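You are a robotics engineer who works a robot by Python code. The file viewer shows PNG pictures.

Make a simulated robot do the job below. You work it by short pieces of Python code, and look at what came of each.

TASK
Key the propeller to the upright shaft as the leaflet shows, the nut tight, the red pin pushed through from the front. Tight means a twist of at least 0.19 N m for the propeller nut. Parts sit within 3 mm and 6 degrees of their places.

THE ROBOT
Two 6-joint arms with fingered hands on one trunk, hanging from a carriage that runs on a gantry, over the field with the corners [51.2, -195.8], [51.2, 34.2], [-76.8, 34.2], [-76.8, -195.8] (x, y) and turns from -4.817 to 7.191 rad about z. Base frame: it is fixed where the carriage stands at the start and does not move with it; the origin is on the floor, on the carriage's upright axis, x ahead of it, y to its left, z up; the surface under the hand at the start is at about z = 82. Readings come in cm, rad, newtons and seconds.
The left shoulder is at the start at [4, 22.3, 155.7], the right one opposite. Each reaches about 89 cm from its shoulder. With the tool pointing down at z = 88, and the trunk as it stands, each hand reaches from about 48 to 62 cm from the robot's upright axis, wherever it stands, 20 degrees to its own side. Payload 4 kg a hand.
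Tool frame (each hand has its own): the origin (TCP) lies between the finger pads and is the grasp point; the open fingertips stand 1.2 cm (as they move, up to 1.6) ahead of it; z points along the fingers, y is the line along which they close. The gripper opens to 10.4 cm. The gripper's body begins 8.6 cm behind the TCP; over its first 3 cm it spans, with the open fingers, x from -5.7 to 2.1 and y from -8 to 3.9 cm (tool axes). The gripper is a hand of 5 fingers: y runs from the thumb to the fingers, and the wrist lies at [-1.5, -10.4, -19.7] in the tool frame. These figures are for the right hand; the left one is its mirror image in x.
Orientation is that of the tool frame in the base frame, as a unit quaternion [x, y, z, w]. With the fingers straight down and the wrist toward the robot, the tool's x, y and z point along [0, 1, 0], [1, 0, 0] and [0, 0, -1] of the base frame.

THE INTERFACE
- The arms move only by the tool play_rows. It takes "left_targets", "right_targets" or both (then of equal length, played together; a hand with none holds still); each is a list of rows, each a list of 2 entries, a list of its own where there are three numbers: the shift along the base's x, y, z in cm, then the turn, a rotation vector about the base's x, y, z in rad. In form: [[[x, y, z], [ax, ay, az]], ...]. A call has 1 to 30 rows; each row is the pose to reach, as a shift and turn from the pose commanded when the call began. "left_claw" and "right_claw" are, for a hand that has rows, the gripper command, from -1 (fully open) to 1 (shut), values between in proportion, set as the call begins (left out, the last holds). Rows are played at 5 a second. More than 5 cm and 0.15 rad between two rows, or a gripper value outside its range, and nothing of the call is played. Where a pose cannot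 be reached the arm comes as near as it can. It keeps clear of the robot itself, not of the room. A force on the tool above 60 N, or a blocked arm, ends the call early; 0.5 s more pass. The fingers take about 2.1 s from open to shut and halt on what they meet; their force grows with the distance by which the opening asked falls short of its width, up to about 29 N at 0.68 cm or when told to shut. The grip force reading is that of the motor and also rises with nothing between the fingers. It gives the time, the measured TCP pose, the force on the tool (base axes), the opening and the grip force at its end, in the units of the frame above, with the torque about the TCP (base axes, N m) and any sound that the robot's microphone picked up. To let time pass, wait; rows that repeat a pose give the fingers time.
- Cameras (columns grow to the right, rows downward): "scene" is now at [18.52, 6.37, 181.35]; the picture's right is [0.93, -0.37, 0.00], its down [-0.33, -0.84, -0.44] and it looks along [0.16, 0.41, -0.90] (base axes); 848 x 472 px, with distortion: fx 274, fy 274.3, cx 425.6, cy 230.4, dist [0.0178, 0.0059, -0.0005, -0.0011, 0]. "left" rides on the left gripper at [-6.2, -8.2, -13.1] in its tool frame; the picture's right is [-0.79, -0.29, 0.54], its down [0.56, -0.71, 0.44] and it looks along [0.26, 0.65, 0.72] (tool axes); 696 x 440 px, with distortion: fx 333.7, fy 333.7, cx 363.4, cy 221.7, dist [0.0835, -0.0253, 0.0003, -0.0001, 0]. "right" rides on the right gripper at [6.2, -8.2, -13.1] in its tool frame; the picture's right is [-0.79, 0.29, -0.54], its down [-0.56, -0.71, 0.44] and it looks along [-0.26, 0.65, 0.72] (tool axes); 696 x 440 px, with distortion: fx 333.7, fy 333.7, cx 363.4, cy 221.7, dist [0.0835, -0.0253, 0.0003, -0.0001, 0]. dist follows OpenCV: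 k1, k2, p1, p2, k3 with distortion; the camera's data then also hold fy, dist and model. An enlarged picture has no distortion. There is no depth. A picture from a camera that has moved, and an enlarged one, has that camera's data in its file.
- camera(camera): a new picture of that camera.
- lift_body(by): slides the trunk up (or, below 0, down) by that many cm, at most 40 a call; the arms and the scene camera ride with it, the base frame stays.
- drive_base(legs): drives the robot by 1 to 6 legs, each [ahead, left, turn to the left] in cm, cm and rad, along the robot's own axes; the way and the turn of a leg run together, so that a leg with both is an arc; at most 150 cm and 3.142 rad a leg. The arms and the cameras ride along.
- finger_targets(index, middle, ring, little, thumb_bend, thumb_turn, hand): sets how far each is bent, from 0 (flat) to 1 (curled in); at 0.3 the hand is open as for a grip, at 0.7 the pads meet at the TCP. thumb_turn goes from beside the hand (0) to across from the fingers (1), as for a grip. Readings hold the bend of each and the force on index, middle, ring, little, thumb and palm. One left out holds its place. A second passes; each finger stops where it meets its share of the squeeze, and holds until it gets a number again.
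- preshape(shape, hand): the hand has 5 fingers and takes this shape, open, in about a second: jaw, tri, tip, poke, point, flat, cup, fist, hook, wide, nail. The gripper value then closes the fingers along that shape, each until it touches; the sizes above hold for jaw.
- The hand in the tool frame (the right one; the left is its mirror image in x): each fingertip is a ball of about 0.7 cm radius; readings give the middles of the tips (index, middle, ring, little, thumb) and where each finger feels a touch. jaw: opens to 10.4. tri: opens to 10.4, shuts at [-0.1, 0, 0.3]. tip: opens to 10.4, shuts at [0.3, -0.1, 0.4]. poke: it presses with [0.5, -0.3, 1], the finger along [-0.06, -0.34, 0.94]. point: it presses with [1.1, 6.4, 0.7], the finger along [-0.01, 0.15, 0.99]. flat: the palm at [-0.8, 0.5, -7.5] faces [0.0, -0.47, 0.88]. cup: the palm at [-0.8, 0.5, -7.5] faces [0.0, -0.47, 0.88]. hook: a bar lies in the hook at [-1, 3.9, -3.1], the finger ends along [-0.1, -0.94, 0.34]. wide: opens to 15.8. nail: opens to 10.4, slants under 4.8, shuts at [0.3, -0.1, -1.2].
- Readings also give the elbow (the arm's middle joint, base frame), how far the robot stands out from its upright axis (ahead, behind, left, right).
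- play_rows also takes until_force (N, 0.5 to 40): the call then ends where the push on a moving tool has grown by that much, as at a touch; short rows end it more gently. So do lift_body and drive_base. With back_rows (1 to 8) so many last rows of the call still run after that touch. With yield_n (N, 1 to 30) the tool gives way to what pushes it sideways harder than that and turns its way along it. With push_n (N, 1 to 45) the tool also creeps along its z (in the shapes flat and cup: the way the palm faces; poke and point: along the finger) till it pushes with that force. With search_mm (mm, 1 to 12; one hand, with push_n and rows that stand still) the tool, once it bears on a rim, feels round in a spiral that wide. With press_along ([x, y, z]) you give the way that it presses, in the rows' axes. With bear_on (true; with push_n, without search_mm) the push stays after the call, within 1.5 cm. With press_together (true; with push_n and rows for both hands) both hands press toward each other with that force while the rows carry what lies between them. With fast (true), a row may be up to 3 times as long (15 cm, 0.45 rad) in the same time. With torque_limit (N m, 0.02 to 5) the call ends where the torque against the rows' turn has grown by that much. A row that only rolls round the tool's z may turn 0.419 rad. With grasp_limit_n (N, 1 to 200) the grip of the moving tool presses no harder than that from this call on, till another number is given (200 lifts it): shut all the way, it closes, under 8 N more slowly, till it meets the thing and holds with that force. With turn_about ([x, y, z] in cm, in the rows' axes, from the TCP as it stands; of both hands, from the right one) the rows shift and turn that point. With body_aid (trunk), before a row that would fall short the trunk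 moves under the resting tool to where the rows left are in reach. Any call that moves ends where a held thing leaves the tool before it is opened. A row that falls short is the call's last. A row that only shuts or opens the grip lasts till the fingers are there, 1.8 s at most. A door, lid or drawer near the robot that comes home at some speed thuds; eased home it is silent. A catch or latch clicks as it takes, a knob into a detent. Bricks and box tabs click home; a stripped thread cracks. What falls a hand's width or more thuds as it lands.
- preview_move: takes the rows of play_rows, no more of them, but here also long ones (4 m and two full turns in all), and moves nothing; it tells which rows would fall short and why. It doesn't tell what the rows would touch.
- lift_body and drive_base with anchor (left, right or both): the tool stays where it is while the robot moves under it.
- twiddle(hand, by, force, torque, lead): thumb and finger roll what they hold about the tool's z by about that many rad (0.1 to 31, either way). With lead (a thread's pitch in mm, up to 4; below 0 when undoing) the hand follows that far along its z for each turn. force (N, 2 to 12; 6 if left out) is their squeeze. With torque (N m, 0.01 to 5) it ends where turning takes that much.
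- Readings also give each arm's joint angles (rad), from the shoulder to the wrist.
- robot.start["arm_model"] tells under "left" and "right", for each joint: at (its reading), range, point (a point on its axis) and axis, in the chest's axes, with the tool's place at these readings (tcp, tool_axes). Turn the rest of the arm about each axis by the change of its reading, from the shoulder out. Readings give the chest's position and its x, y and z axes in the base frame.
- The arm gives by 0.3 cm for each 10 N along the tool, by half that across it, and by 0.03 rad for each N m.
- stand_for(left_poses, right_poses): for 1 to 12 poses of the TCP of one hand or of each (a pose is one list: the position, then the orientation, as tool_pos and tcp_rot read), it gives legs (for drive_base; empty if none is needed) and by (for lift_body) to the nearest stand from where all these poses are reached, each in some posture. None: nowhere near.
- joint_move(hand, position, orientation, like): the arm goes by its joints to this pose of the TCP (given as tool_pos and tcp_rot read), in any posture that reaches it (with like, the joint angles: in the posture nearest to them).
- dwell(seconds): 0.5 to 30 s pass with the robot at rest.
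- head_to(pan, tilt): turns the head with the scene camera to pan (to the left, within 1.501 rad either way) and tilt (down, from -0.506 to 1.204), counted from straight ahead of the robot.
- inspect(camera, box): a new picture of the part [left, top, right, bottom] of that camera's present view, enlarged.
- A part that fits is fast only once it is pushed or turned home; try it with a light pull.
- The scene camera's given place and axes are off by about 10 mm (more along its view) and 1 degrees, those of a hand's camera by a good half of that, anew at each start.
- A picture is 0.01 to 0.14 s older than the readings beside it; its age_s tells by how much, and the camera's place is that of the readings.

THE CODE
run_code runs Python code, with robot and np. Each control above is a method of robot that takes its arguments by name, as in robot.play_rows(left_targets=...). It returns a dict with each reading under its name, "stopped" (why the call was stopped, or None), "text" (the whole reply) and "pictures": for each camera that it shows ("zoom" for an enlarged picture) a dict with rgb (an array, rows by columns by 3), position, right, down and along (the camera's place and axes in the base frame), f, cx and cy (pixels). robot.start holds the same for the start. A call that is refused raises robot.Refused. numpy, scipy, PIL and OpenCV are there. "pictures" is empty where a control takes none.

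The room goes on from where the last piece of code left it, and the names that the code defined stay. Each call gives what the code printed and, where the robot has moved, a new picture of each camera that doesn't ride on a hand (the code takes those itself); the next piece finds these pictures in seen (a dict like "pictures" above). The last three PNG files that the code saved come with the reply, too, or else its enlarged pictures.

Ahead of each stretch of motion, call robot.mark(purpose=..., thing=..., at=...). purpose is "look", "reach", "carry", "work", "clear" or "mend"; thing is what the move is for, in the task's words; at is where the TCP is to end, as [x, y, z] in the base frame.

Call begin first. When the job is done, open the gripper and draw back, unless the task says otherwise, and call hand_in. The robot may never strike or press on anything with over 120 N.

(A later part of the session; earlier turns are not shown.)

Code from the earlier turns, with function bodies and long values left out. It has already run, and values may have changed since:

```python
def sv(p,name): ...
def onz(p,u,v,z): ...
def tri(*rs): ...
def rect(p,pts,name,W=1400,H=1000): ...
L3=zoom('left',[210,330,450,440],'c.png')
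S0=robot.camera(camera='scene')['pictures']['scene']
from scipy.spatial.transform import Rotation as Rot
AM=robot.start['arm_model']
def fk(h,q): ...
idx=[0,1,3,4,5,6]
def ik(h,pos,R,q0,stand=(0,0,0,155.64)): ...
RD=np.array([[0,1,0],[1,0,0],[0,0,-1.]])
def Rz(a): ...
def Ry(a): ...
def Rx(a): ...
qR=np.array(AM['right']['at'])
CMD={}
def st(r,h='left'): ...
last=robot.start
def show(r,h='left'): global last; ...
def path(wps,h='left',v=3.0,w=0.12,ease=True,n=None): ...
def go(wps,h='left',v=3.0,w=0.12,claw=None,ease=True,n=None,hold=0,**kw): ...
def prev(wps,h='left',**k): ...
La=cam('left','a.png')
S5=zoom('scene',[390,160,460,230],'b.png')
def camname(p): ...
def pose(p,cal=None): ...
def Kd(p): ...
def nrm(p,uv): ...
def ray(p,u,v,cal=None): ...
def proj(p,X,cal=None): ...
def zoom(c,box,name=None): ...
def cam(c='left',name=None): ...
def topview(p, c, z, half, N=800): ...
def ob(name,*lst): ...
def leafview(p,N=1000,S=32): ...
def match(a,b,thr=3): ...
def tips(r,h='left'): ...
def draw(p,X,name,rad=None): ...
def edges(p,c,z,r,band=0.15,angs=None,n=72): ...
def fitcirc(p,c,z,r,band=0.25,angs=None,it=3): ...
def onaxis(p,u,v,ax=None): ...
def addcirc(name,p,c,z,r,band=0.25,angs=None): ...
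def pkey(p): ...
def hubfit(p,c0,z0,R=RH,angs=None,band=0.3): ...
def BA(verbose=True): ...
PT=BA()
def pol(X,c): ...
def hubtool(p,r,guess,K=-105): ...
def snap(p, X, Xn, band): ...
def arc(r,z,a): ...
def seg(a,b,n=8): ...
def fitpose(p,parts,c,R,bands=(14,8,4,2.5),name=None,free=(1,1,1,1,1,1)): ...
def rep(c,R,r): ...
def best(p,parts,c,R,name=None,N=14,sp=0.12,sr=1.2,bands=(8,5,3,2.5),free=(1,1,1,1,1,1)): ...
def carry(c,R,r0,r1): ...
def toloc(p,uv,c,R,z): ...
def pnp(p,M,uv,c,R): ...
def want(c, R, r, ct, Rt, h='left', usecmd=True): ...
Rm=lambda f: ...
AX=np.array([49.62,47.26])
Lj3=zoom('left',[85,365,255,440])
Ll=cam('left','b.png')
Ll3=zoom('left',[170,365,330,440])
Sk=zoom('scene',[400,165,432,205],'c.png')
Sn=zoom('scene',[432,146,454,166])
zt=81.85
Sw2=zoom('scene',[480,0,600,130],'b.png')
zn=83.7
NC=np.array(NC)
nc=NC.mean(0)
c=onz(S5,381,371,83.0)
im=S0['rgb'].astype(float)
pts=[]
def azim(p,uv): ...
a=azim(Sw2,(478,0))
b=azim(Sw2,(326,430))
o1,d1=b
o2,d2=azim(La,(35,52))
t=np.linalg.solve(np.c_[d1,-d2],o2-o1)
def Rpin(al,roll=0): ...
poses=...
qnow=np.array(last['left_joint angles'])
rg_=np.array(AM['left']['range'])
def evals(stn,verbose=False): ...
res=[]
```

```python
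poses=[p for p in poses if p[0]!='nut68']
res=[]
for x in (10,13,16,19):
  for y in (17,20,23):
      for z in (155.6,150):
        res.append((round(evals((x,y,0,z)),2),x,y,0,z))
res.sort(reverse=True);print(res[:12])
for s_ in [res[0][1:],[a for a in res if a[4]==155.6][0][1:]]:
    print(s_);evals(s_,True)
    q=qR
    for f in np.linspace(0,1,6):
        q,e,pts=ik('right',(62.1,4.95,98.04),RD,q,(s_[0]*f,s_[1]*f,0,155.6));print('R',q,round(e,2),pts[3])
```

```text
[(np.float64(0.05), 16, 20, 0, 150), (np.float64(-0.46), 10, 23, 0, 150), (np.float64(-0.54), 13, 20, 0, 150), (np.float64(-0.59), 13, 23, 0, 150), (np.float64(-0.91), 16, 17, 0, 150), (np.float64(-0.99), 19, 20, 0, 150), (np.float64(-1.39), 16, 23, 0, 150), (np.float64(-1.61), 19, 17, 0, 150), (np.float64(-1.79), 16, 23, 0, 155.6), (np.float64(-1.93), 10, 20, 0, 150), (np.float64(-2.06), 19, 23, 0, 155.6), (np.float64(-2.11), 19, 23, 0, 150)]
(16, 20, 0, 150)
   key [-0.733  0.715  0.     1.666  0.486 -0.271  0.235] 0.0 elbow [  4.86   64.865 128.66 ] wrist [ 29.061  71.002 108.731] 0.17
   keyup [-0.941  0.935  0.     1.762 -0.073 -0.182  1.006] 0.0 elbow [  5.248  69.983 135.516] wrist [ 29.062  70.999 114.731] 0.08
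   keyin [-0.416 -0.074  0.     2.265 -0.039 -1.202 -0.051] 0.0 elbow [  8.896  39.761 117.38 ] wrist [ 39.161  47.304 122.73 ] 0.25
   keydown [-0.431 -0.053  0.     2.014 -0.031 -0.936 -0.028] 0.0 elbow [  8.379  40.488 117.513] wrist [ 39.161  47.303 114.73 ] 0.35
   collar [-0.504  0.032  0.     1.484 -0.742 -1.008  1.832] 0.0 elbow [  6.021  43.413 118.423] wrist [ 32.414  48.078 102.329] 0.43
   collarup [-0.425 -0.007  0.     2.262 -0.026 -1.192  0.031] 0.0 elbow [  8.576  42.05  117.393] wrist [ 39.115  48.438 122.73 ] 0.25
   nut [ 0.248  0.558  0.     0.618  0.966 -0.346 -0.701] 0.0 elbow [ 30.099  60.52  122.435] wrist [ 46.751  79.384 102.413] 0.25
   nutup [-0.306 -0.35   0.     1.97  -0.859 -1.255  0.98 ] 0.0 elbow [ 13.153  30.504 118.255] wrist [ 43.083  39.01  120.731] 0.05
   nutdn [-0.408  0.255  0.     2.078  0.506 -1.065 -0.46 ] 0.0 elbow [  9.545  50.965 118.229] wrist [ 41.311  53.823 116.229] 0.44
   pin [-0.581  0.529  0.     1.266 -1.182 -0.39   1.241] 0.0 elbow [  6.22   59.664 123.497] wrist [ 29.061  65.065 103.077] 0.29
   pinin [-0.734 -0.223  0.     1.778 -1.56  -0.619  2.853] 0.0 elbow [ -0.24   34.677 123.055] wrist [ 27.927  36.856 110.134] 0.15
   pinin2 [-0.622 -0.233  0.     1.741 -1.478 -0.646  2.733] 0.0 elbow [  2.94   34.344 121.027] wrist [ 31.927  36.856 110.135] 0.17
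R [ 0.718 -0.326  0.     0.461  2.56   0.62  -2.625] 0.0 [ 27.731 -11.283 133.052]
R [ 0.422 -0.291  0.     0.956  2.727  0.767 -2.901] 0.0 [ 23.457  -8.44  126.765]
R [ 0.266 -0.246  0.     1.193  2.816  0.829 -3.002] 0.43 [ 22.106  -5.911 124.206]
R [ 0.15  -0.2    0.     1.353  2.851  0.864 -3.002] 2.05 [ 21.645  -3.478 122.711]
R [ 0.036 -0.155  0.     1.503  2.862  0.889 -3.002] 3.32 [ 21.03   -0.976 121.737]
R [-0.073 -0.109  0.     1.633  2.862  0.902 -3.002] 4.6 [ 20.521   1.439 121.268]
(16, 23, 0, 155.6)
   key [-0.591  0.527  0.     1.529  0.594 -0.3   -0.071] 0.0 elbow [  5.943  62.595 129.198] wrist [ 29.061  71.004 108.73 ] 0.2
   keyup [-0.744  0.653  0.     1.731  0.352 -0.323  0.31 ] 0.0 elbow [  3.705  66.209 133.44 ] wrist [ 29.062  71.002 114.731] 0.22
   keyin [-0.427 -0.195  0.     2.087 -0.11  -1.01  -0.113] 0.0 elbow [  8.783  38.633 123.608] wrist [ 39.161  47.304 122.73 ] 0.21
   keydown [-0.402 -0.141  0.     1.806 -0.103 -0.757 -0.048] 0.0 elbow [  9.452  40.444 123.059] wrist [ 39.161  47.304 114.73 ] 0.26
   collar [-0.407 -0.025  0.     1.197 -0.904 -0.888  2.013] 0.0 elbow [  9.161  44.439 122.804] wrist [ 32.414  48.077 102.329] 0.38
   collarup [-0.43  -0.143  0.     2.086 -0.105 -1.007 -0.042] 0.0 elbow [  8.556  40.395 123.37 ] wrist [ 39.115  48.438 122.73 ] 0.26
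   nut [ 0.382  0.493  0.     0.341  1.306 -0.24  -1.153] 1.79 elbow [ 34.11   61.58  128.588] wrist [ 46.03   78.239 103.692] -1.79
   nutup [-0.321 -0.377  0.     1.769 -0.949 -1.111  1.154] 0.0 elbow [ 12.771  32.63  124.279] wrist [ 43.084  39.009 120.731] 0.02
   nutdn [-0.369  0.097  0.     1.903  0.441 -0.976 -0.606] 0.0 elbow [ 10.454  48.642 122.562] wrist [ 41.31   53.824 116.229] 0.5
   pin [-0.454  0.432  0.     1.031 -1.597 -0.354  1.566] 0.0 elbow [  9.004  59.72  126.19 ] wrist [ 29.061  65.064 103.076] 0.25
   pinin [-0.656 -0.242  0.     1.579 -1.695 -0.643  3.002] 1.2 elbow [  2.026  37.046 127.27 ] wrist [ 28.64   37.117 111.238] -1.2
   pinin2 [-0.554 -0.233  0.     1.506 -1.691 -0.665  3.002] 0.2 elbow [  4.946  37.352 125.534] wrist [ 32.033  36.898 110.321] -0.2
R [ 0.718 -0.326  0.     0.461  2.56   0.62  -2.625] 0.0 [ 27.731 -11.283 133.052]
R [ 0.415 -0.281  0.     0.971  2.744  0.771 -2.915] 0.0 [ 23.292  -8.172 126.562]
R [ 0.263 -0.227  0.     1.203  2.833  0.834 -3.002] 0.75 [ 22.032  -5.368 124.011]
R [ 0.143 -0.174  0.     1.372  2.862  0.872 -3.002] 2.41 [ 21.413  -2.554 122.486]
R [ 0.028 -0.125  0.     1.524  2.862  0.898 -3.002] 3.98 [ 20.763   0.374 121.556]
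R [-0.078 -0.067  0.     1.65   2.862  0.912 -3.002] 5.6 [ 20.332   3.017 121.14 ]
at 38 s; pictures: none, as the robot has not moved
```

```python
STN=(14,20,0,148.6);print(evals(STN,True))
# right arm: a drawn-back pose in its present posture
for yaw in (0,-15,-30,15):
    q,e,pts=ik('right',(47,-16,108),Rz(yaw)@RD,qR);print(yaw,q,round(e,2),pts[3],pts[5])
print('sample',onz(S0,685,408,95),onz(S0,640,360,90),onz(S0,720,440,90))
```

```text
key [-0.712  0.744  0.     1.698  0.475 -0.319  0.278] 0.0 elbow [  3.747  65.606 127.447] wrist [ 29.062  71.002 108.731] 0.22
   keyup [-0.931  0.99   0.     1.8   -0.021 -0.226  1.01 ] 0.0 elbow [  4.652  71.068 134.887] wrist [ 29.062  70.999 114.731] 0.13
   keyin [-0.342 -0.073  0.     2.261 -0.042 -1.273 -0.049] 0.0 elbow [  9.351  39.776 115.244] wrist [ 39.161  47.304 122.73 ] 0.25
   keydown [-0.374 -0.053  0.     2.021 -0.033 -1.001 -0.027] 0.0 elbow [  8.268  40.472 115.498] wrist [ 39.161  47.303 114.73 ] 0.35
   collar [-0.474  0.03   0.     1.525 -0.715 -1.061  1.776] 0.0 elbow [  4.995  43.34  116.607] wrist [ 32.414  48.078 102.33 ] 0.43
   collarup [-0.35  -0.007  0.     2.259 -0.026 -1.263  0.03 ] 0.0 elbow [  9.033  42.051 115.234] wrist [ 39.115  48.438 122.73 ] 0.25
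   nut [ 0.28   0.554  0.     0.629  0.88  -0.375 -0.626] 0.0 elbow [ 29.006  60.409 121.311] wrist [ 46.751  79.384 102.413] 0.28
   nutup [-0.237 -0.347  0.     1.962 -0.856 -1.31   0.951] 0.0 elbow [ 13.331  30.608 116.424] wrist [ 43.083  39.01  120.731] 0.05
   nutdn [-0.348  0.255  0.     2.079  0.504 -1.123 -0.441] 0.0 elbow [  9.482  50.977 116.259] wrist [ 41.311  53.823 116.229] 0.43
   pin [-0.56   0.525  0.     1.325 -1.016 -0.417  1.054] 0.0 elbow [  4.746  59.561 121.764] wrist [ 29.062  65.065 103.078] 0.32
   pinin [-0.694 -0.253  0.     1.814 -1.486 -0.626  2.724] 0.0 elbow [ -0.989  33.696 121.047] wrist [ 27.927  36.856 110.135] 0.15
   pinin2 [-0.578 -0.257  0.     1.771 -1.41  -0.661  2.616] 0.0 elbow [  2.351  33.538 119.068] wrist [ 31.927  36.857 110.135] 0.14
0.05489331031256872
0 [-0.042 -0.119  0.     1.903  2.862  1.195 -3.002] 6.41 [  5.573 -18.212 121.38 ] [ 36.564 -12.902 126.335]
-15 [-0.036 -0.101  0.     1.945  2.862  1.276 -2.914] 1.07 [  5.792 -18.831 121.322] [ 36.53  -13.539 127.675]
-30 [-0.024 -0.165  0.     1.947  2.688  1.333 -2.698] 0.0 [  6.202 -16.643 121.638] [ 37.211 -12.079 127.721]
15 [-0.051 -0.112  0.     1.838  2.862  1.08  -3.002] 13.73 [  5.267 -18.451 121.339] [ 36.495 -12.872 123.966]
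sample [ 78.183 -29.322  95.   ] [ 78.603 -17.38   90.   ] [ 84.465 -39.762  90.   ]
at 38 s; pictures: none, as the robot has not moved
```

```python
robot.mark(purpose='reach',thing='key',at=[39.5,69.8,88.9])
r=robot.preshape(shape='tip',hand='left');show(r);print(r['left_fingertips'],r['left_bend'])
rl_,el=path([((25.3,49.6,103.2),RD)],'left',n=12)
rr_,er=path([((47,-16,108),Rz(-30)@RD)],'right',n=12)
t=robot.preview_move(left_targets=rl_,right_targets=rr_)['text'];print(t)
if 'every row is in reach' in t:
    r=robot.play_rows(left_targets=rl_,right_targets=rr_,left_claw=0.3);CMD['left']=el;CMD['right']=er;show(r);show(r,'right')
    print(r['left_fingertips'],r['left_joint angles'],r['right_joint angles'],r['stands out'])
```

```text
t 38.6 stop None pos [ 49.89  47.67 102.62] rv [-2.627 -0.985 31.684] F [-0.4, -0.1, -0.5] T [-0.01, 0.01, -0.02] w 9.28 g 0.1 ff [0.0, 0.0, 0.0, 0.0, 0.0, 0.1]
[[-1.08, 5.65, 0.24], [1.04, -0.27, -4.57], [2.52, -0.57, -5.46], [4.16, -0.92, -6.18], [-0.04, -5.87, 0.22]] [0.32, 0.92, 0.95, 0.96, 0.35, 0.98]
right hand would fall short: row 1, 2, 3, 4, 5, 6, 7, 8, 9, 10, 11, 12 (row 1: the arm would meet the robot's body; short by 1.0 cm and 0.017 rad; another posture of the arm reaches the last pose; with body_aid the robot looks for a place from which the rows are in reach)
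left fingertips at the last pose, as now bent (base frame): [[31.0, 48.5, 102.8], [24.9, 50.6, 107.7], [24.6, 52.2, 108.5], [24.3, 53.8, 109.2], [19.4, 49.6, 102.9]]
right fingertips at the last pose, as now bent (base frame): [[52.5, -17.9, 107.8], [51.6, -19.8, 107.7], [50.5, -21.6, 108.1], [49.0, -23.5, 109.9], [41.9, -13.0, 107.9]]
at 39 s; pictures: scene
```

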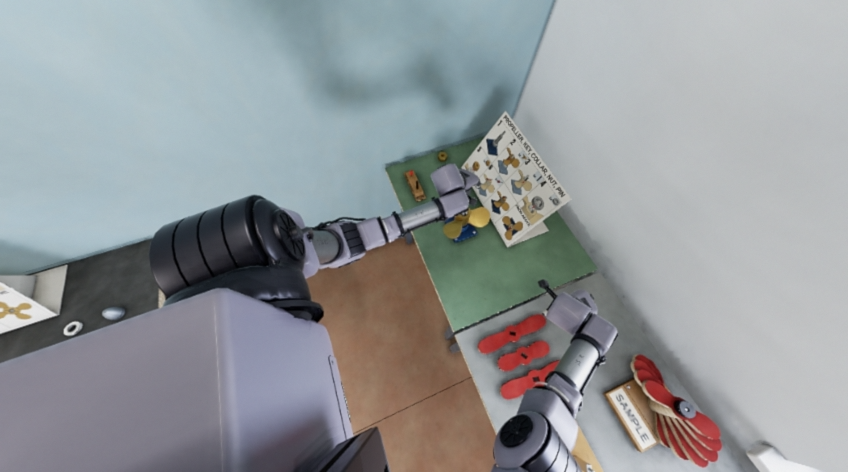

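```python
for wp in [[((61.5,-6,99),Rz(-12)@RD),((47,-24,108),Rz(-40)@RD)],[((62,-10,100),Rz(-15)@RD),((48,-26,108),Rz(-45)@RD)],[((63,-3,100),Rz(-5)@RD),((58,-15,105),Rz(-25)@RD),((46,-26,110),Rz(-50)@RD)]]:
    rr_,er=path(wp,'right',n=14);print(robot.preview_move(right_targets=rr_)['text'])
    q=qR
    for row in rr_[1::3]:
        q,e,pts=ik('right',CMD['right'][0]+row[0],Rot.from_rotvec(row[1]).as_matrix()@CMD['right'][1],q);print('   ',q,round(e,2),pts[3])
```

```text
every row is in reach
right fingertips at the last pose, as now bent (base frame): [[52.1, -26.9, 107.8], [50.8, -28.6, 107.7], [49.5, -30.2, 108.1], [47.7, -31.7, 109.9], [42.5, -20.2, 107.9]]
    [ 0.581 -0.291  0.     0.724  2.629  0.723 -2.71 ] 0.0 [ 24.625 -12.418 129.757]
    [ 0.432 -0.208  0.     1.039  2.7    0.877 -2.717] 0.0 [ 20.856 -15.188 126.344]
    [ 0.215 -0.143  0.     1.486  2.723  1.116 -2.673] 0.0 [ 14.234 -17.4   123.018]
    [ 0.081 -0.038  0.     1.782  2.756  1.315 -2.573] 0.0 [  9.786 -20.978 121.615]
    [ 0.013  0.073  0.     1.94   2.805  1.45  -2.472] 0.0 [  7.472 -24.797 121.366]
every row is in reach
right fingertips at the last pose, as now bent (base frame): [[52.8, -29.3, 107.8], [51.4, -30.9, 107.7], [50.0, -32.4, 108.1], [48.0, -33.8, 109.9], [43.8, -21.8, 107.9]]
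    [ 0.583 -0.288  0.     0.729  2.64   0.726 -2.721] 0.0 [ 24.677 -12.537 129.753]
    [ 0.467 -0.186  0.     0.999  2.731  0.866 -2.731] 0.0 [ 21.93  -15.945 126.811]
    [ 0.277 -0.099  0.     1.407  2.752  1.106 -2.642] 0.0 [ 16.283 -18.904 123.538]
    [ 0.129  0.002  0.     1.729  2.762  1.334 -2.507] 0.0 [ 11.436 -22.371 121.911]
    [ 0.056  0.111  0.     1.895  2.802  1.486 -2.389] 0.0 [  8.939 -26.097 121.667]
every row is in reach
right fingertips at the last pose, as now bent (base frame): [[50.5, -29.7, 109.8], [49.0, -31.2, 109.7], [47.4, -32.5, 110.1], [45.3, -33.7, 111.9], [42.2, -21.5, 109.9]]
    [ 0.596 -0.281  0.     0.72   2.671  0.723 -2.76 ] 0.0 [ 25.057 -12.753 129.98 ]
    [ 0.43  -0.198  0.     1.111  2.751  0.934 -2.787] 0.0 [ 20.808 -15.528 126.236]
    [ 0.265 -0.105  0.     1.51   2.742  1.199 -2.647] 0.0 [ 15.883 -18.686 123.411]
    [ 0.111 -0.013  0.     1.829  2.722  1.433 -2.484] 0.0 [ 10.831 -21.859 121.786]
    [ 0.029  0.092  0.     2.     2.746  1.594 -2.35 ] 0.0 [  8.018 -25.444 121.48 ]
at 43 s; pictures: scene
```

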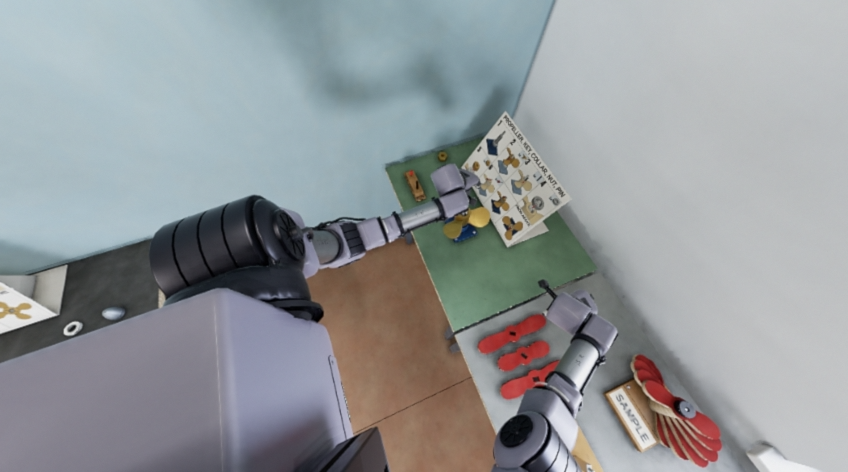

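```python
rl_,el=path([((25.3,49.6,103.2),RD)],'left',n=13)
rr_,er=path([((61.5,-6,99),Rz(-12)@RD),((47,-24,108),Rz(-40)@RD)],'right',n=13)
t=robot.preview_move(left_targets=rl_,right_targets=rr_)['text'];print(t)
assert 'every row is in reach' in t
r=robot.play_rows(left_targets=rl_,right_targets=rr_,left_claw=0.3);show(r);show(r,'right')
print(r['left_fingertips'],r['left_joint angles'],r['right_joint angles'],r['stands out'])
assert r['stopped'] is None
r=robot.drive_base(legs=[[14,20,0]]);show(r);print(r['robot x, y, heading'])
assert r['stopped'] is None
Lm=cam('left','a.png');rm=r
r=robot.lift_body(by=-7);show(r);show(r,'right');print(r['text'])
for h in ('left','right'): CMD[h]=st(r,h)
Ln=cam('left','b.png');rn=r
```

```text
every row is in reach
left fingertips at the last pose, as now bent (base frame): [[31.0, 48.5, 102.8], [24.9, 50.6, 107.7], [24.6, 52.2, 108.5], [24.3, 53.8, 109.2], [19.4, 49.6, 102.9]]
right fingertips at the last pose, as now bent (base frame): [[52.1, -26.9, 107.8], [50.8, -28.6, 107.7], [49.5, -30.2, 108.1], [47.7, -31.7, 109.9], [42.5, -20.2, 107.9]]
t 48.0 stop None pos [ 25.29  49.58 103.09] rv [ 0.081 -0.081  0.162] F [0.6, 0.1, 0.1] T [-0.01, 0.02, 0.01] w 3.69 g 0.1 ff [0.0, 0.0, 0.0, 0.1, 0.0, 0.0]
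t 48.0 stop None pos [ 46.83 -24.03 108.11] rv [ -0.165   0.    -40.098] F [-0.7, -0.7, -0.1] T [0.05, 0.02, 0.02] w 10.37 g 0.0 ff [0.1, 0.1, 0.0, 0.0, 0.0, 0.0]
[[-0.82, 2.4, 0.4], [1.0, -0.43, -4.61], [2.52, -0.57, -5.46], [4.2, -1.01, -6.06], [0.1, -2.75, 0.33]] [-0.995, 1.077, 0.0, 1.752, -0.391, -0.164, 1.463] [0.01, 0.073, 0.0, 1.943, 2.805, 1.454, -2.471] [53.2, 15.7, 59.7, 32.8]
t 50.0 stop None pos [ 39.1   69.61 103.06] rv [ 0.    -0.162  0.162] F [-0.5, -0.2, 0.4] T [0.02, 0.01, -0.01] w 3.69 g 0.0 ff [0.0, 0.0, 0.1, 0.1, 0.0, 0.0]
[13.76, 19.92, 0.004]
t 51.4 stop None pos [39.11 69.58 95.94] rv [ 0.    -0.162  0.162] F [0.1, -0.1, 0.6] T [0.0, -0.03, -0.02] w 3.69 g 0.1 ff [0.0, 0.1, 0.0, 0.0, 0.0, 0.0]
t 51.4 stop None pos [ 60.76  -3.89 101.06] rv [ -0.165   0.    -39.945] F [-0.2, -0.8, -0.2] T [0.01, 0.02, -0.03] w 10.37 g 0.0 ff [0.0, 0.0, 0.0, 0.1, 0.0, 0.0]
time: 51.4
left_tool_pos: [39.11, 69.58, 95.94]
left_tcp_rot: [0.706, 0.708, 0.001, 0.001]
left_contact_force: [0.1, -0.1, 0.6]
left_ft_torque: [0.0, -0.03, -0.02]
left_gripper_width: 3.69
left_grasp_force: 0.1
left_shape: tip
left_bend: [0.57, 0.93, 0.95, 0.96, 0.56, 1.0]
left_finger forces: [0.0, 0.1, 0.0, 0.0, 0.0, 0.0]
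left_fingertips: [[-0.82, 2.4, 0.4], [1.0, -0.43, -4.61], [2.52, -0.57, -5.46], [4.2, -1.01, -6.06], [0.1, -2.75, 0.33]]
left_joint angles: [-0.986, 1.065, 0.0, 1.761, -0.337, -0.171, 1.398]
left_elbow: [5.36, 72.48, 137.11]
right_tool_pos: [60.76, -3.89, 101.06]
right_tcp_rot: [0.906, 0.423, -0.001, 0.001]
right_contact_force: [-0.2, -0.8, -0.2]
right_ft_torque: [0.01, 0.02, -0.03]
right_gripper_width: 10.37
right_grasp_force: 0.0
right_shape: jaw
right_bend: [0.3, 0.3, 0.3, 0.3, 0.3, 0.98]
right_finger forces: [0.0, 0.0, 0.0, 0.1, 0.0, 0.0]
right_fingertips: [[1.09, 5.86, 0.44], [-1.05, 5.93, 0.36], [-3.15, 5.87, 0.01], [-5.49, 5.48, -1.83], [0.0, -5.86, 0.21]]
right_joint angles: [0.012, 0.072, 0.0, 1.941, 2.803, 1.452, -2.473]
right_elbow: [21.26, -4.65, 114.62]
trunk travel left (down, up): [-66.0, 14.0]
robot x, y, heading: [13.79, 19.97, 0.004]
stands out: [53.2, 16.0, 59.5, 32.8]
chest position: [13.81, 20.0, 148.7]
chest axes: [[1.0, 0.0, -0.0001], [0.0, 1.0, -0.0003], [0.0001, 0.0003, 1.0]]
head pan, tilt: [1.194, 1.117]
at 51 s; pictures: scene, a.png, b.png
```

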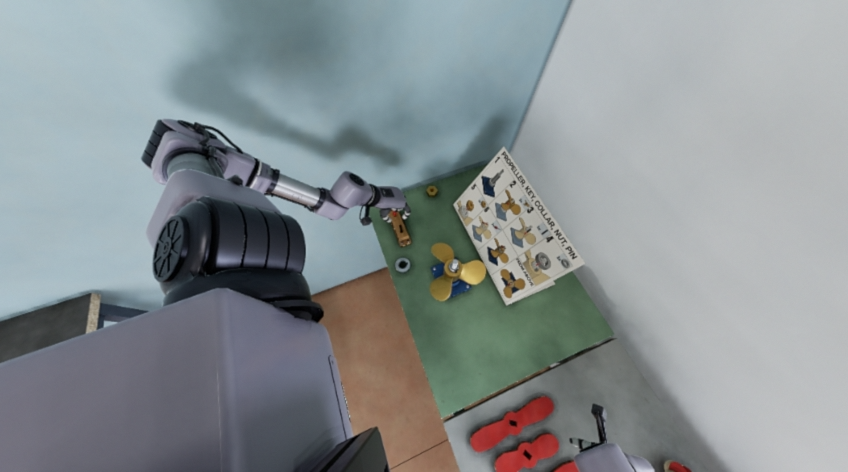

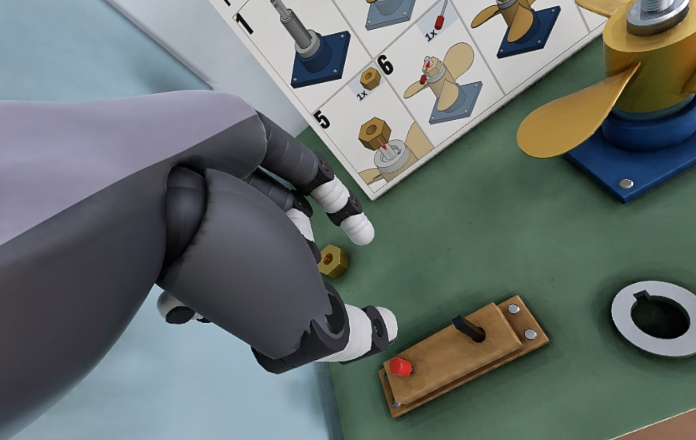

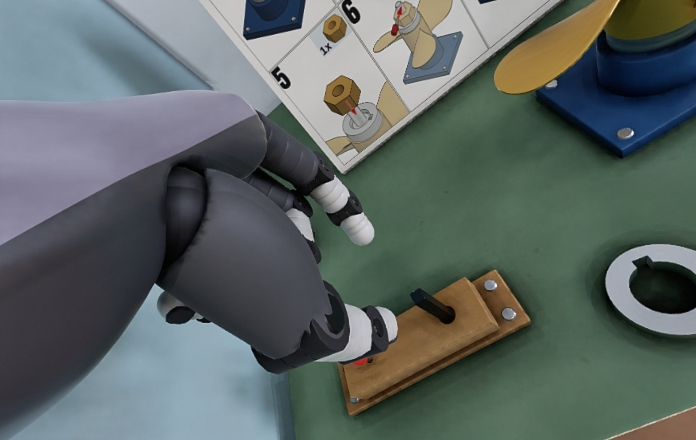

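```python
Ln1=zoom('left',[390,260,520,345],'a.png');Ln2=zoom('left',[590,230,696,345])
St=zoom('scene',[443,256,467,278],'b.png');Sc=zoom('scene',[390,254,416,276],'c.png');Sn2=zoom('scene',[422,181,444,201])
print(proj(Ln1,[[39.49,69.52,89.68],[39.5,69.53,84.87]]))
print(St['position'],proj(St,np.r_[AX,99.55]))
```

```text
[[143.583 210.992]
 [294.101 301.264]]
[ 32.32  26.42 174.41] [[421.649 148.681]]
at 51 s; pictures: a.png, b.png, c.png
```

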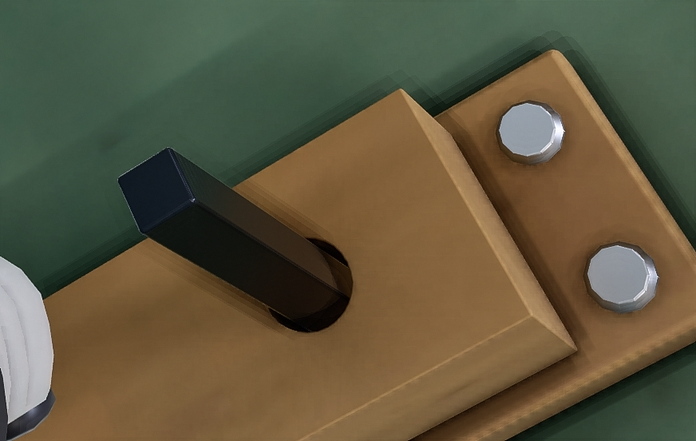

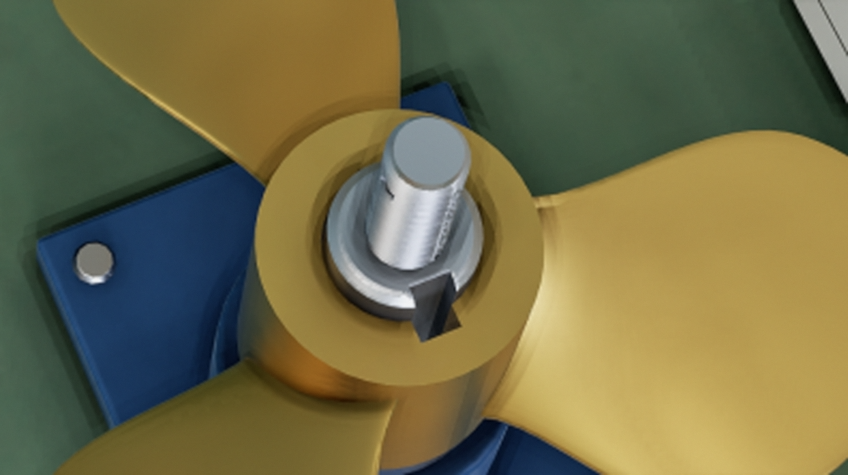

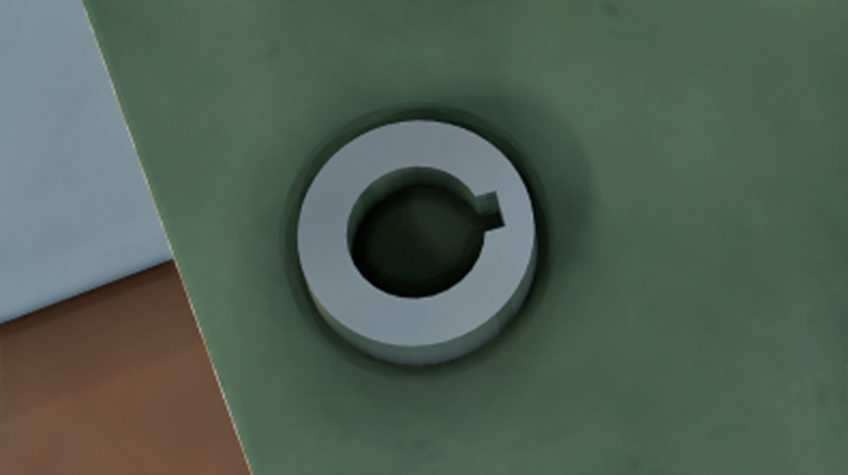

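```python
kt=onz(Ln1,157,191,89.68);print(kt,onz(Ln1,310,285,84.87),[onz(Ln1,*uv,89.68) for uv in [(170,149),(195,199),(143,235),(119,180)]])
PC=np.array([-0.35,-0.1,0.35])
Rk=Rz(21)@RD
tk=kt-Rk@PC;tk[2]=91.6
prev([(tk,Rk)])
r=go([(tk,Rk)],v=1.5,w=0.08);ro=r
Lo=cam('left','a.png');Lo1=zoom('left',[330,240,480,380],'b.png');print(proj(Lo1,kt),r['left_joint angles'])
```

```text
[39.624 69.264 89.68 ] [39.59  69.222 84.87 ] [array([40.008, 68.896, 89.68 ]), array([39.288, 68.875, 89.68 ]), array([39.229, 69.647, 89.68 ]), array([40.004, 69.649, 89.68 ])]
every row is in reach
left fingertips at the last pose, as now bent (base frame): [[42.1, 69.7, 91.3], [38.8, 70.4, 96.4], [38.0, 71.8, 97.2], [37.1, 73.2, 97.8], [37.1, 68.6, 91.4]]
t 53.1 stop None pos [39.64 69.57 91.7 ] rv [-0.081  0.244 20.776] F [-0.5, -0.2, -0.3] T [0.0, -0.02, 0.0] w 3.69 g 0.1 ff [0.1, 0.0, 0.0, 0.1, 0.1, 0.1]
[[287.06  137.304]] [-0.745, 0.705, 0.0, 1.765, -0.054, -0.494, 1.031]
at 53 s; pictures: scene, a.png, b.png
```

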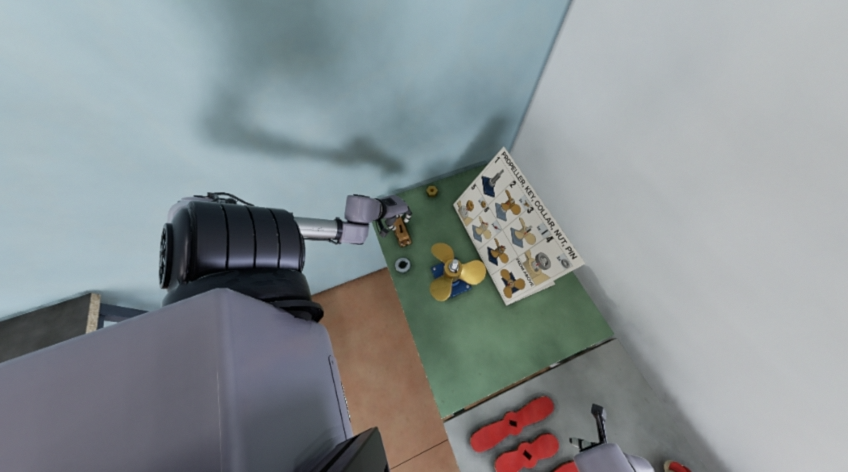

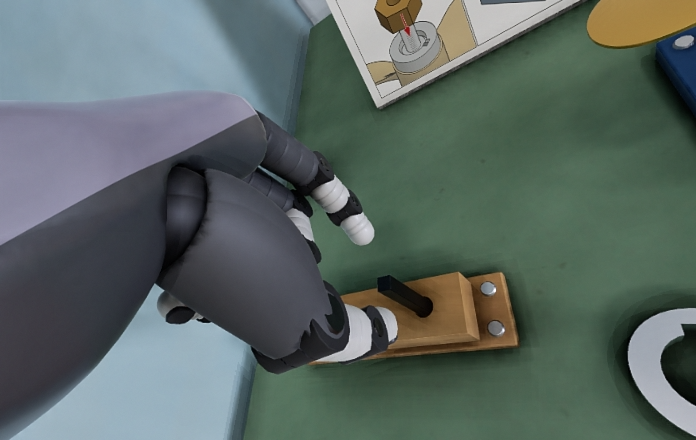

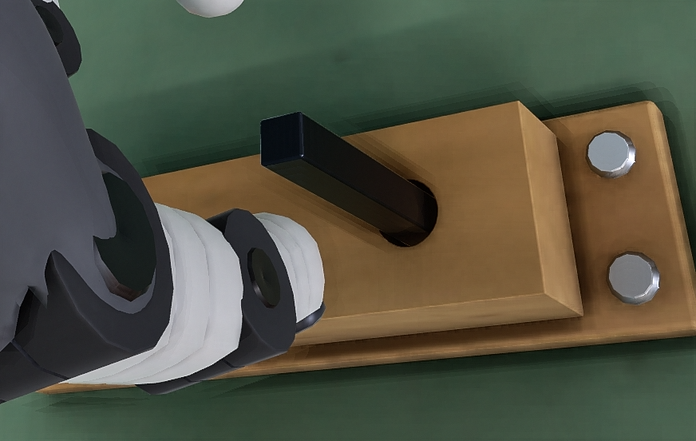

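```python
print('top',tri(ray(Ln1,157,191),ray(Lo1,281,139.3)),onz(Lo1,281,139.3,89.68))
print('corner',tri(ray(Ln1,402,89),ray(Lo1,519,101)),'corner2',tri(ray(Ln1,531,316),ray(Lo1,544,292)))
print('h1',tri(ray(Ln1,527,128),ray(Lo1,607,153)),'h2',tri(ray(Ln1,616,275),ray(Lo1,630,277)),PT['h1'],PT['h2'])
print(tri(ray(Lj3,463,271),ray(Ll3,477,291),ray(Lo1,519,101),ray(Ln1,402,89)))
print([onz(Lo1,*uv,84.87) for uv in [(519,101),(544,292)]],[onz(Ln1,*uv,84.87) for uv in [(402,89),(531,316)]],[onz(Sk,*uv,84.87) for uv in [(511,310),(418,342)]])
print([onz(Lo1,*uv,82.48) for uv in [(607,153),(630,277)]],[onz(Ln1,*uv,82.48) for uv in [(527,128),(616,275)]])
```

```text
top (array([39.44 , 69.15 , 90.071]), [0.007556300046012179, 0.007556300046011713]) [39.611 69.379 89.68 ]
corner (array([41.199, 66.691, 85.326]), [0.0063719893380443674, 0.006371989338032198]) corner2 (array([37.699, 66.727, 85.288]), [0.011678477931089492, 0.011678477931099007])
h1 (array([40.499, 65.649, 83.655]), [0.006501421191687871, 0.0065014211917071504]) h2 (array([38.233, 65.702, 83.369]), [0.00987173370884142, 0.00987173370886493]) [40.845 66.234 82.476] [38.39  66.252 82.476]
(array([41.298, 66.743, 85.078]), [0.054025961223088316, 0.04323554809487102, 0.02443092661537536, 0.02445789095645965])
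[array([41.391, 66.831, 84.87 ]), array([37.802, 66.86 , 84.87 ])] [array([41.406, 66.748, 84.87 ]), array([37.82 , 66.776, 84.87 ])] [array([41.432, 67.182, 84.87 ]), array([37.851, 67.155, 84.87 ])]
[array([40.891, 65.912, 82.48 ]), array([38.425, 65.897, 82.48 ])] [array([40.985, 65.747, 82.48 ]), array([38.52, 65.78, 82.48])]
at 53 s; pictures: none, as the robot has not moved
```

```python
def corr(target,R=None,h='left',r=None):
    # commanded pose that should give this measured pose
    P,Rm_=st(r or last,h);p=CMD[h][0]+(np.array(target)-P)
    return p,(CMD[h][1] if R is None else R@Rm_.T@CMD[h][1])
kt=np.array([39.59,69.35,89.7]);tk=kt-Rk@PC;tk[2]=89.15
r=go([corr(tk)],v=1.0)
r=go([(CMD['left'][0],None)],claw=1.0,n=1,hold=2,grasp_limit_n=12);rp=r
print(r['left_fingertips'],r['left_touch'],r['left_mean force'])
Lp=cam('left','a.png');Lp1=zoom('left',[310,230,460,370],'b.png')
```

```text
t 54.8 stop None pos [39.45 69.88 89.22] rv [-0.081  0.244 20.776] F [0.2, -0.2, -0.1] T [0.02, 0.03, 0.02] w 3.69 g 0.0 ff [0.0, 0.0, 0.0, 0.0, 0.0, 0.1]
t 57.3 stop None pos [39.51 69.79 89.18] rv [-0.081  0.244 20.776] F [1.1, -0.2, -0.7] T [-0.03, -0.05, 0.01] w 0.38 g 11.5 ff [11.2, 0.1, 0.1, 0.0, 10.7, 0.1]
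[[-0.63, 0.53, 0.39], [1.0, -0.42, -5.46], [2.65, -0.59, -6.32], [4.25, -0.91, -6.72], [0.17, -1.04, 0.26]] [[-0.47, 0.16, 0.43], None, None, None, [-0.04, -0.55, 0.24]] [0.27, 0.05, 0.02]
at 57 s; pictures: scene, a.png, b.png
```

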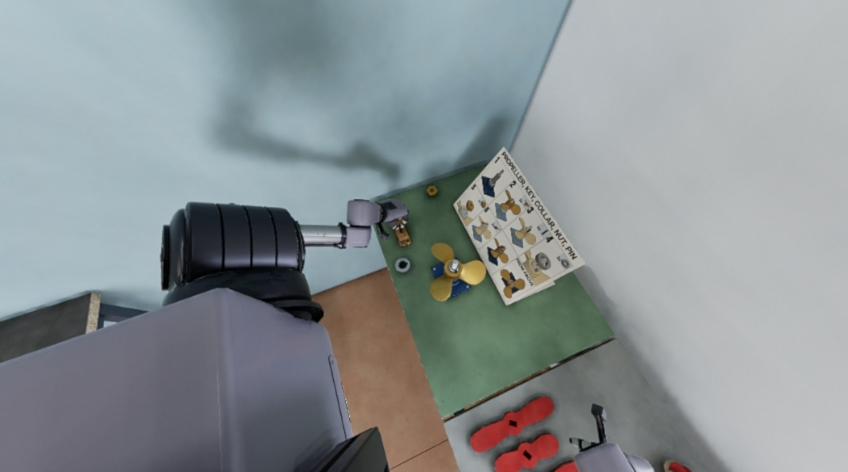

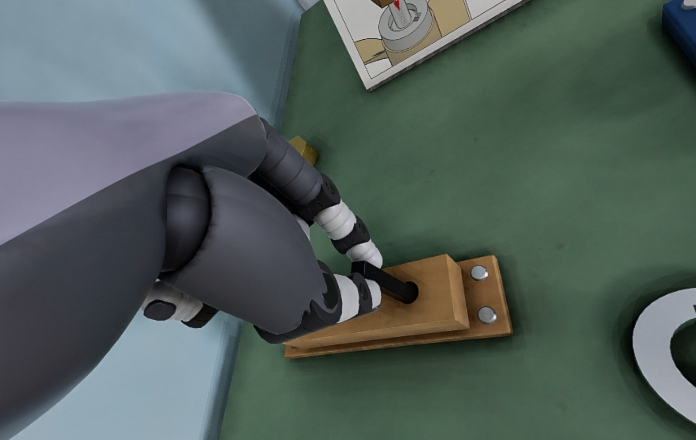

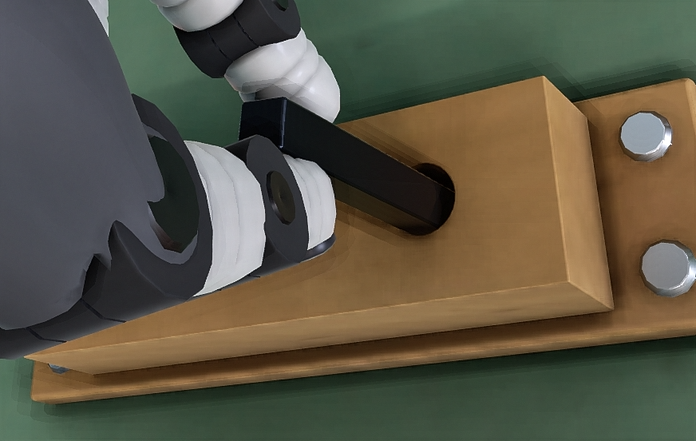

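```python
p0=CMD['left'][0].copy()
pc=np.array([-0.25,-0.2,0.35])
th=np.array([49.63,45.55,0])-Rk@pc;th[2]=102.9
robot.mark(purpose='carry',thing='key',at=[float(th[0]),float(th[1]+0.25),96.5])
wps=[(p0+[0,0,3.3],None),(p0+[0,0,5.5],None),((41.5,60,102),None),((45.5,47,103.3),None),(th,None)]
prev(wps,v=2.2)
r=go(wps,v=2.2);rq=r
print(r['left_fingertips'],r['left_touch'])
Lq=cam('left','a.png');Lq1=zoom('left',[335,245,495,365],'b.png');Sq=zoom('scene',[440,245,476,278],'c.png')
```

```text
left hand would fall short: row 18, 19, 20, 21, 22 (row 18: the arm would meet the robot's body; short by 0.4 cm and 0.0 rad; the last pose is in reach with the trunk moved by 10.0 cm; with body_aid the robot looks for a place from which the rows are in reach)
left fingertips at the last pose, as now bent (base frame): [[50.5, 45.5, 102.6], [49.0, 46.6, 108.5], [48.2, 48.1, 109.4], [47.4, 49.4, 109.8], [48.7, 45.7, 102.8]]
t 61.4 stop None pos [ 45.33  47.81 103.22] rv [-0.081  0.244 20.682] F [0.0, -0.6, 0.3] T [0.0, 0.02, 0.03] w 0.42 g 12.0 ff [11.9, 0.0, 0.0, 0.1, 11.9, 0.0]
[[-0.63, 0.53, 0.39], [0.99, -0.22, -5.79], [2.71, -0.42, -6.46], [4.33, -0.72, -7.1], [-0.03, -1.05, 0.18]] [[-0.41, 0.16, 0.31], None, None, None, [-0.2, -0.5, 0.23]]
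at 61 s; pictures: scene, a.png, b.png, c.png
```

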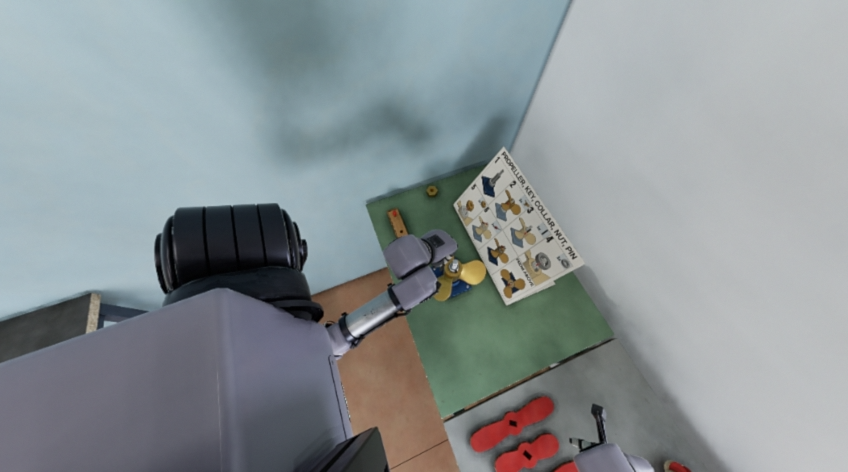

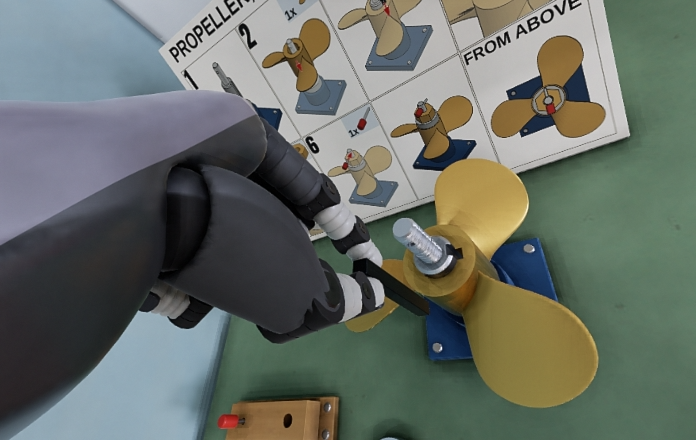

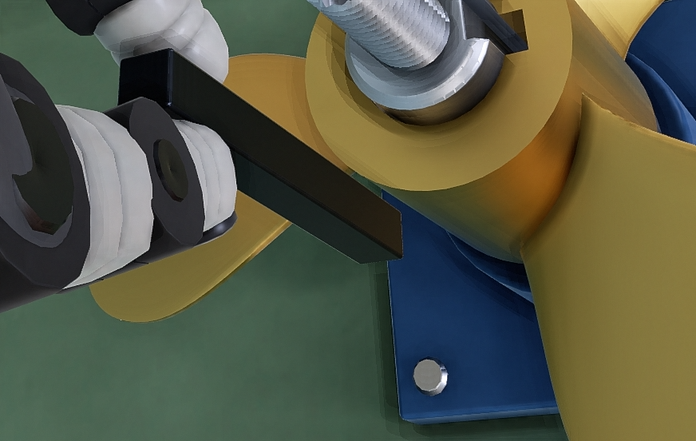

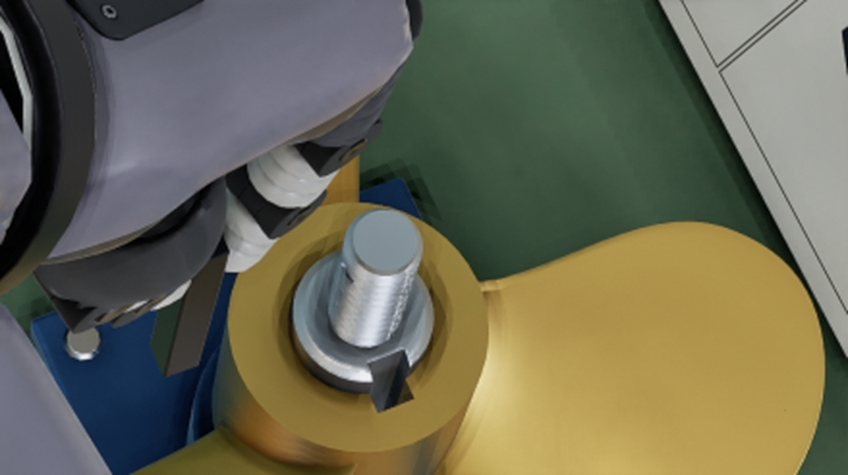

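```python
print(rq['text'])
CMD['left']=st(rq)
qnow=np.array(rq['left_joint angles'])
poses=[('keyin',(49.7,45.9,103),Rz(21)@RD),('keydown',(49.7,45.9,96),Rz(21)@RD),
('collar',(35.7,58.1,82.6),Rz(80)@RD),('collarup',(49.6,47.3,103),Rz(2)@RD),
('nut',(57.3,82.9,83),Rx(10)@Rz(8.7)@RD),('nutup',(49.6,47.3,101),Rz(20)@RD),('nutdn',(49.6,47.3,96.5),Rz(-30)@RD),
('pin',(39.5,76.6,87),Rx(40)@RD),('pinin',(44,47.3,98.6),Rpin(40)),('pinin2',(48,47.3,98.6),Rpin(40))]
def evals(stn,verbose=False,skip=()):
    worst=9
    for n,p,R in poses:
        if n in skip: continue
        q,e,pts=ik('left',p,R,qnow,stn)
        m=min((q-rg_[:,0])[idx].min(),(rg_[:,1]-q)[idx].min(),abs(q[5])-0.1,q[3]-0.15,q[1]+0.12) if e<0.01 else -e
        worst=min(worst,m)
        if verbose: print('  ',n,q,round(e,2),'elbow',pts[3],'wrist',pts[5],round(m,2))
    return worst
res=[]
for x in (8,14,20):
  for y in (10,15,20,25):
    for hd in (-0.35,-0.18,0):
        res.append((round(evals((x,y,hd,148.7),skip=('nut',)),2),round(evals((x,y,hd,148.7)),2),x,y,hd,148.7))
res.sort(reverse=True);print(*res[:14],sep='\n')
```

```text
time: 61.4
left_tool_pos: [45.33, 47.81, 103.22]
left_tcp_rot: [0.569, 0.823, -0.002, -0.001]
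left_contact_force: [0.0, -0.6, 0.3]
left_ft_torque: [0.0, 0.02, 0.03]
left_gripper_width: 0.42
left_grasp_force: 12.0
left_shape: tip
left_bend: [0.7, 1.0, 1.0, 1.0, 0.68, 1.0]
left_finger forces: [11.9, 0.0, 0.0, 0.1, 11.9, 0.0]
left_fingertips: [[-0.63, 0.53, 0.39], [0.99, -0.22, -5.79], [2.71, -0.42, -6.46], [4.33, -0.72, -7.1], [-0.03, -1.05, 0.18]]
left_touch: [[-0.41, 0.16, 0.31], -, -, -, [-0.2, -0.5, 0.23]]
left_joint angles: [-0.452, -0.185, 0.0, 2.297, -0.323, -1.208, 0.243]
left_elbow: [5.61, 35.94, 117.08]
left hand out of reach, approached as far as the arm can: row 18 (row 18: the arm would meet the robot's body; short by 0.4 cm and 0.0 rad)
right_tool_pos: [60.65, -3.98, 101.04]
right_tcp_rot: [0.906, 0.423, -0.002, 0.0]
right_contact_force: [-0.6, 0.5, -0.3]
right_ft_torque: [-0.01, -0.01, 0.01]
right_gripper_width: 10.37
right_grasp_force: 0.1
right_shape: jaw
right_bend: [0.3, 0.3, 0.3, 0.3, 0.3, 0.98]
right_finger forces: [0.0, 0.1, 0.1, 0.0, 0.0, 0.0]
right_fingertips: [[1.09, 5.86, 0.44], [-1.05, 5.93, 0.36], [-3.15, 5.87, 0.01], [-5.49, 5.48, -1.83], [0.0, -5.86, 0.21]]
right_joint angles: [0.012, 0.072, 0.0, 1.939, 2.803, 1.452, -2.473]
right_elbow: [21.14, -4.63, 114.47]
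left joints allow a turn about the tool's z of: [2.269, 0.0]
trunk travel left (down, up): [-66.0, 14.0]
robot x, y, heading: [13.67, 20.17, -0.003]
stands out: [53.2, 14.4, 34.4, 32.8]
chest position: [13.81, 20.03, 148.7]
chest axes: [[1.0, 0.0, 0.0], [0.0, 1.0, 0.0001], [0.0, -0.0001, 1.0]]
head pan, tilt: [1.194, 1.117]
(np.float64(0.17), np.float64(-6.36), 8, 10, -0.18, 148.7)
(np.float64(0.13), np.float64(-3.42), 8, 15, -0.18, 148.7)
(np.float64(0.11), np.float64(-1.1), 14, 15, -0.18, 148.7)
(np.float64(0.11), np.float64(-4.93), 14, 10, 0, 148.7)
(np.float64(0.07), np.float64(-2.82), 20, 10, 0, 148.7)
(np.float64(0.07), np.float64(-7.51), 8, 10, 0, 148.7)
(np.float64(0.05), np.float64(-0.08), 8, 20, -0.35, 148.7)
(np.float64(0.04), np.float64(0.04), 20, 15, 0, 148.7)
(np.float64(0.02), np.float64(-1.99), 14, 15, 0, 148.7)
(np.float64(0.01), np.float64(-4.69), 8, 15, 0, 148.7)
(np.float64(-0.03), np.float64(-0.67), 8, 20, -0.18, 148.7)
(np.float64(-0.06), np.float64(-0.06), 14, 20, -0.18, 148.7)
(np.float64(-0.11), np.float64(-0.11), 8, 25, -0.35, 148.7)
(np.float64(-0.13), np.float64(-0.13), 14, 25, -0.35, 148.7)
at 61 s; pictures: none, as the robot has not moved
```

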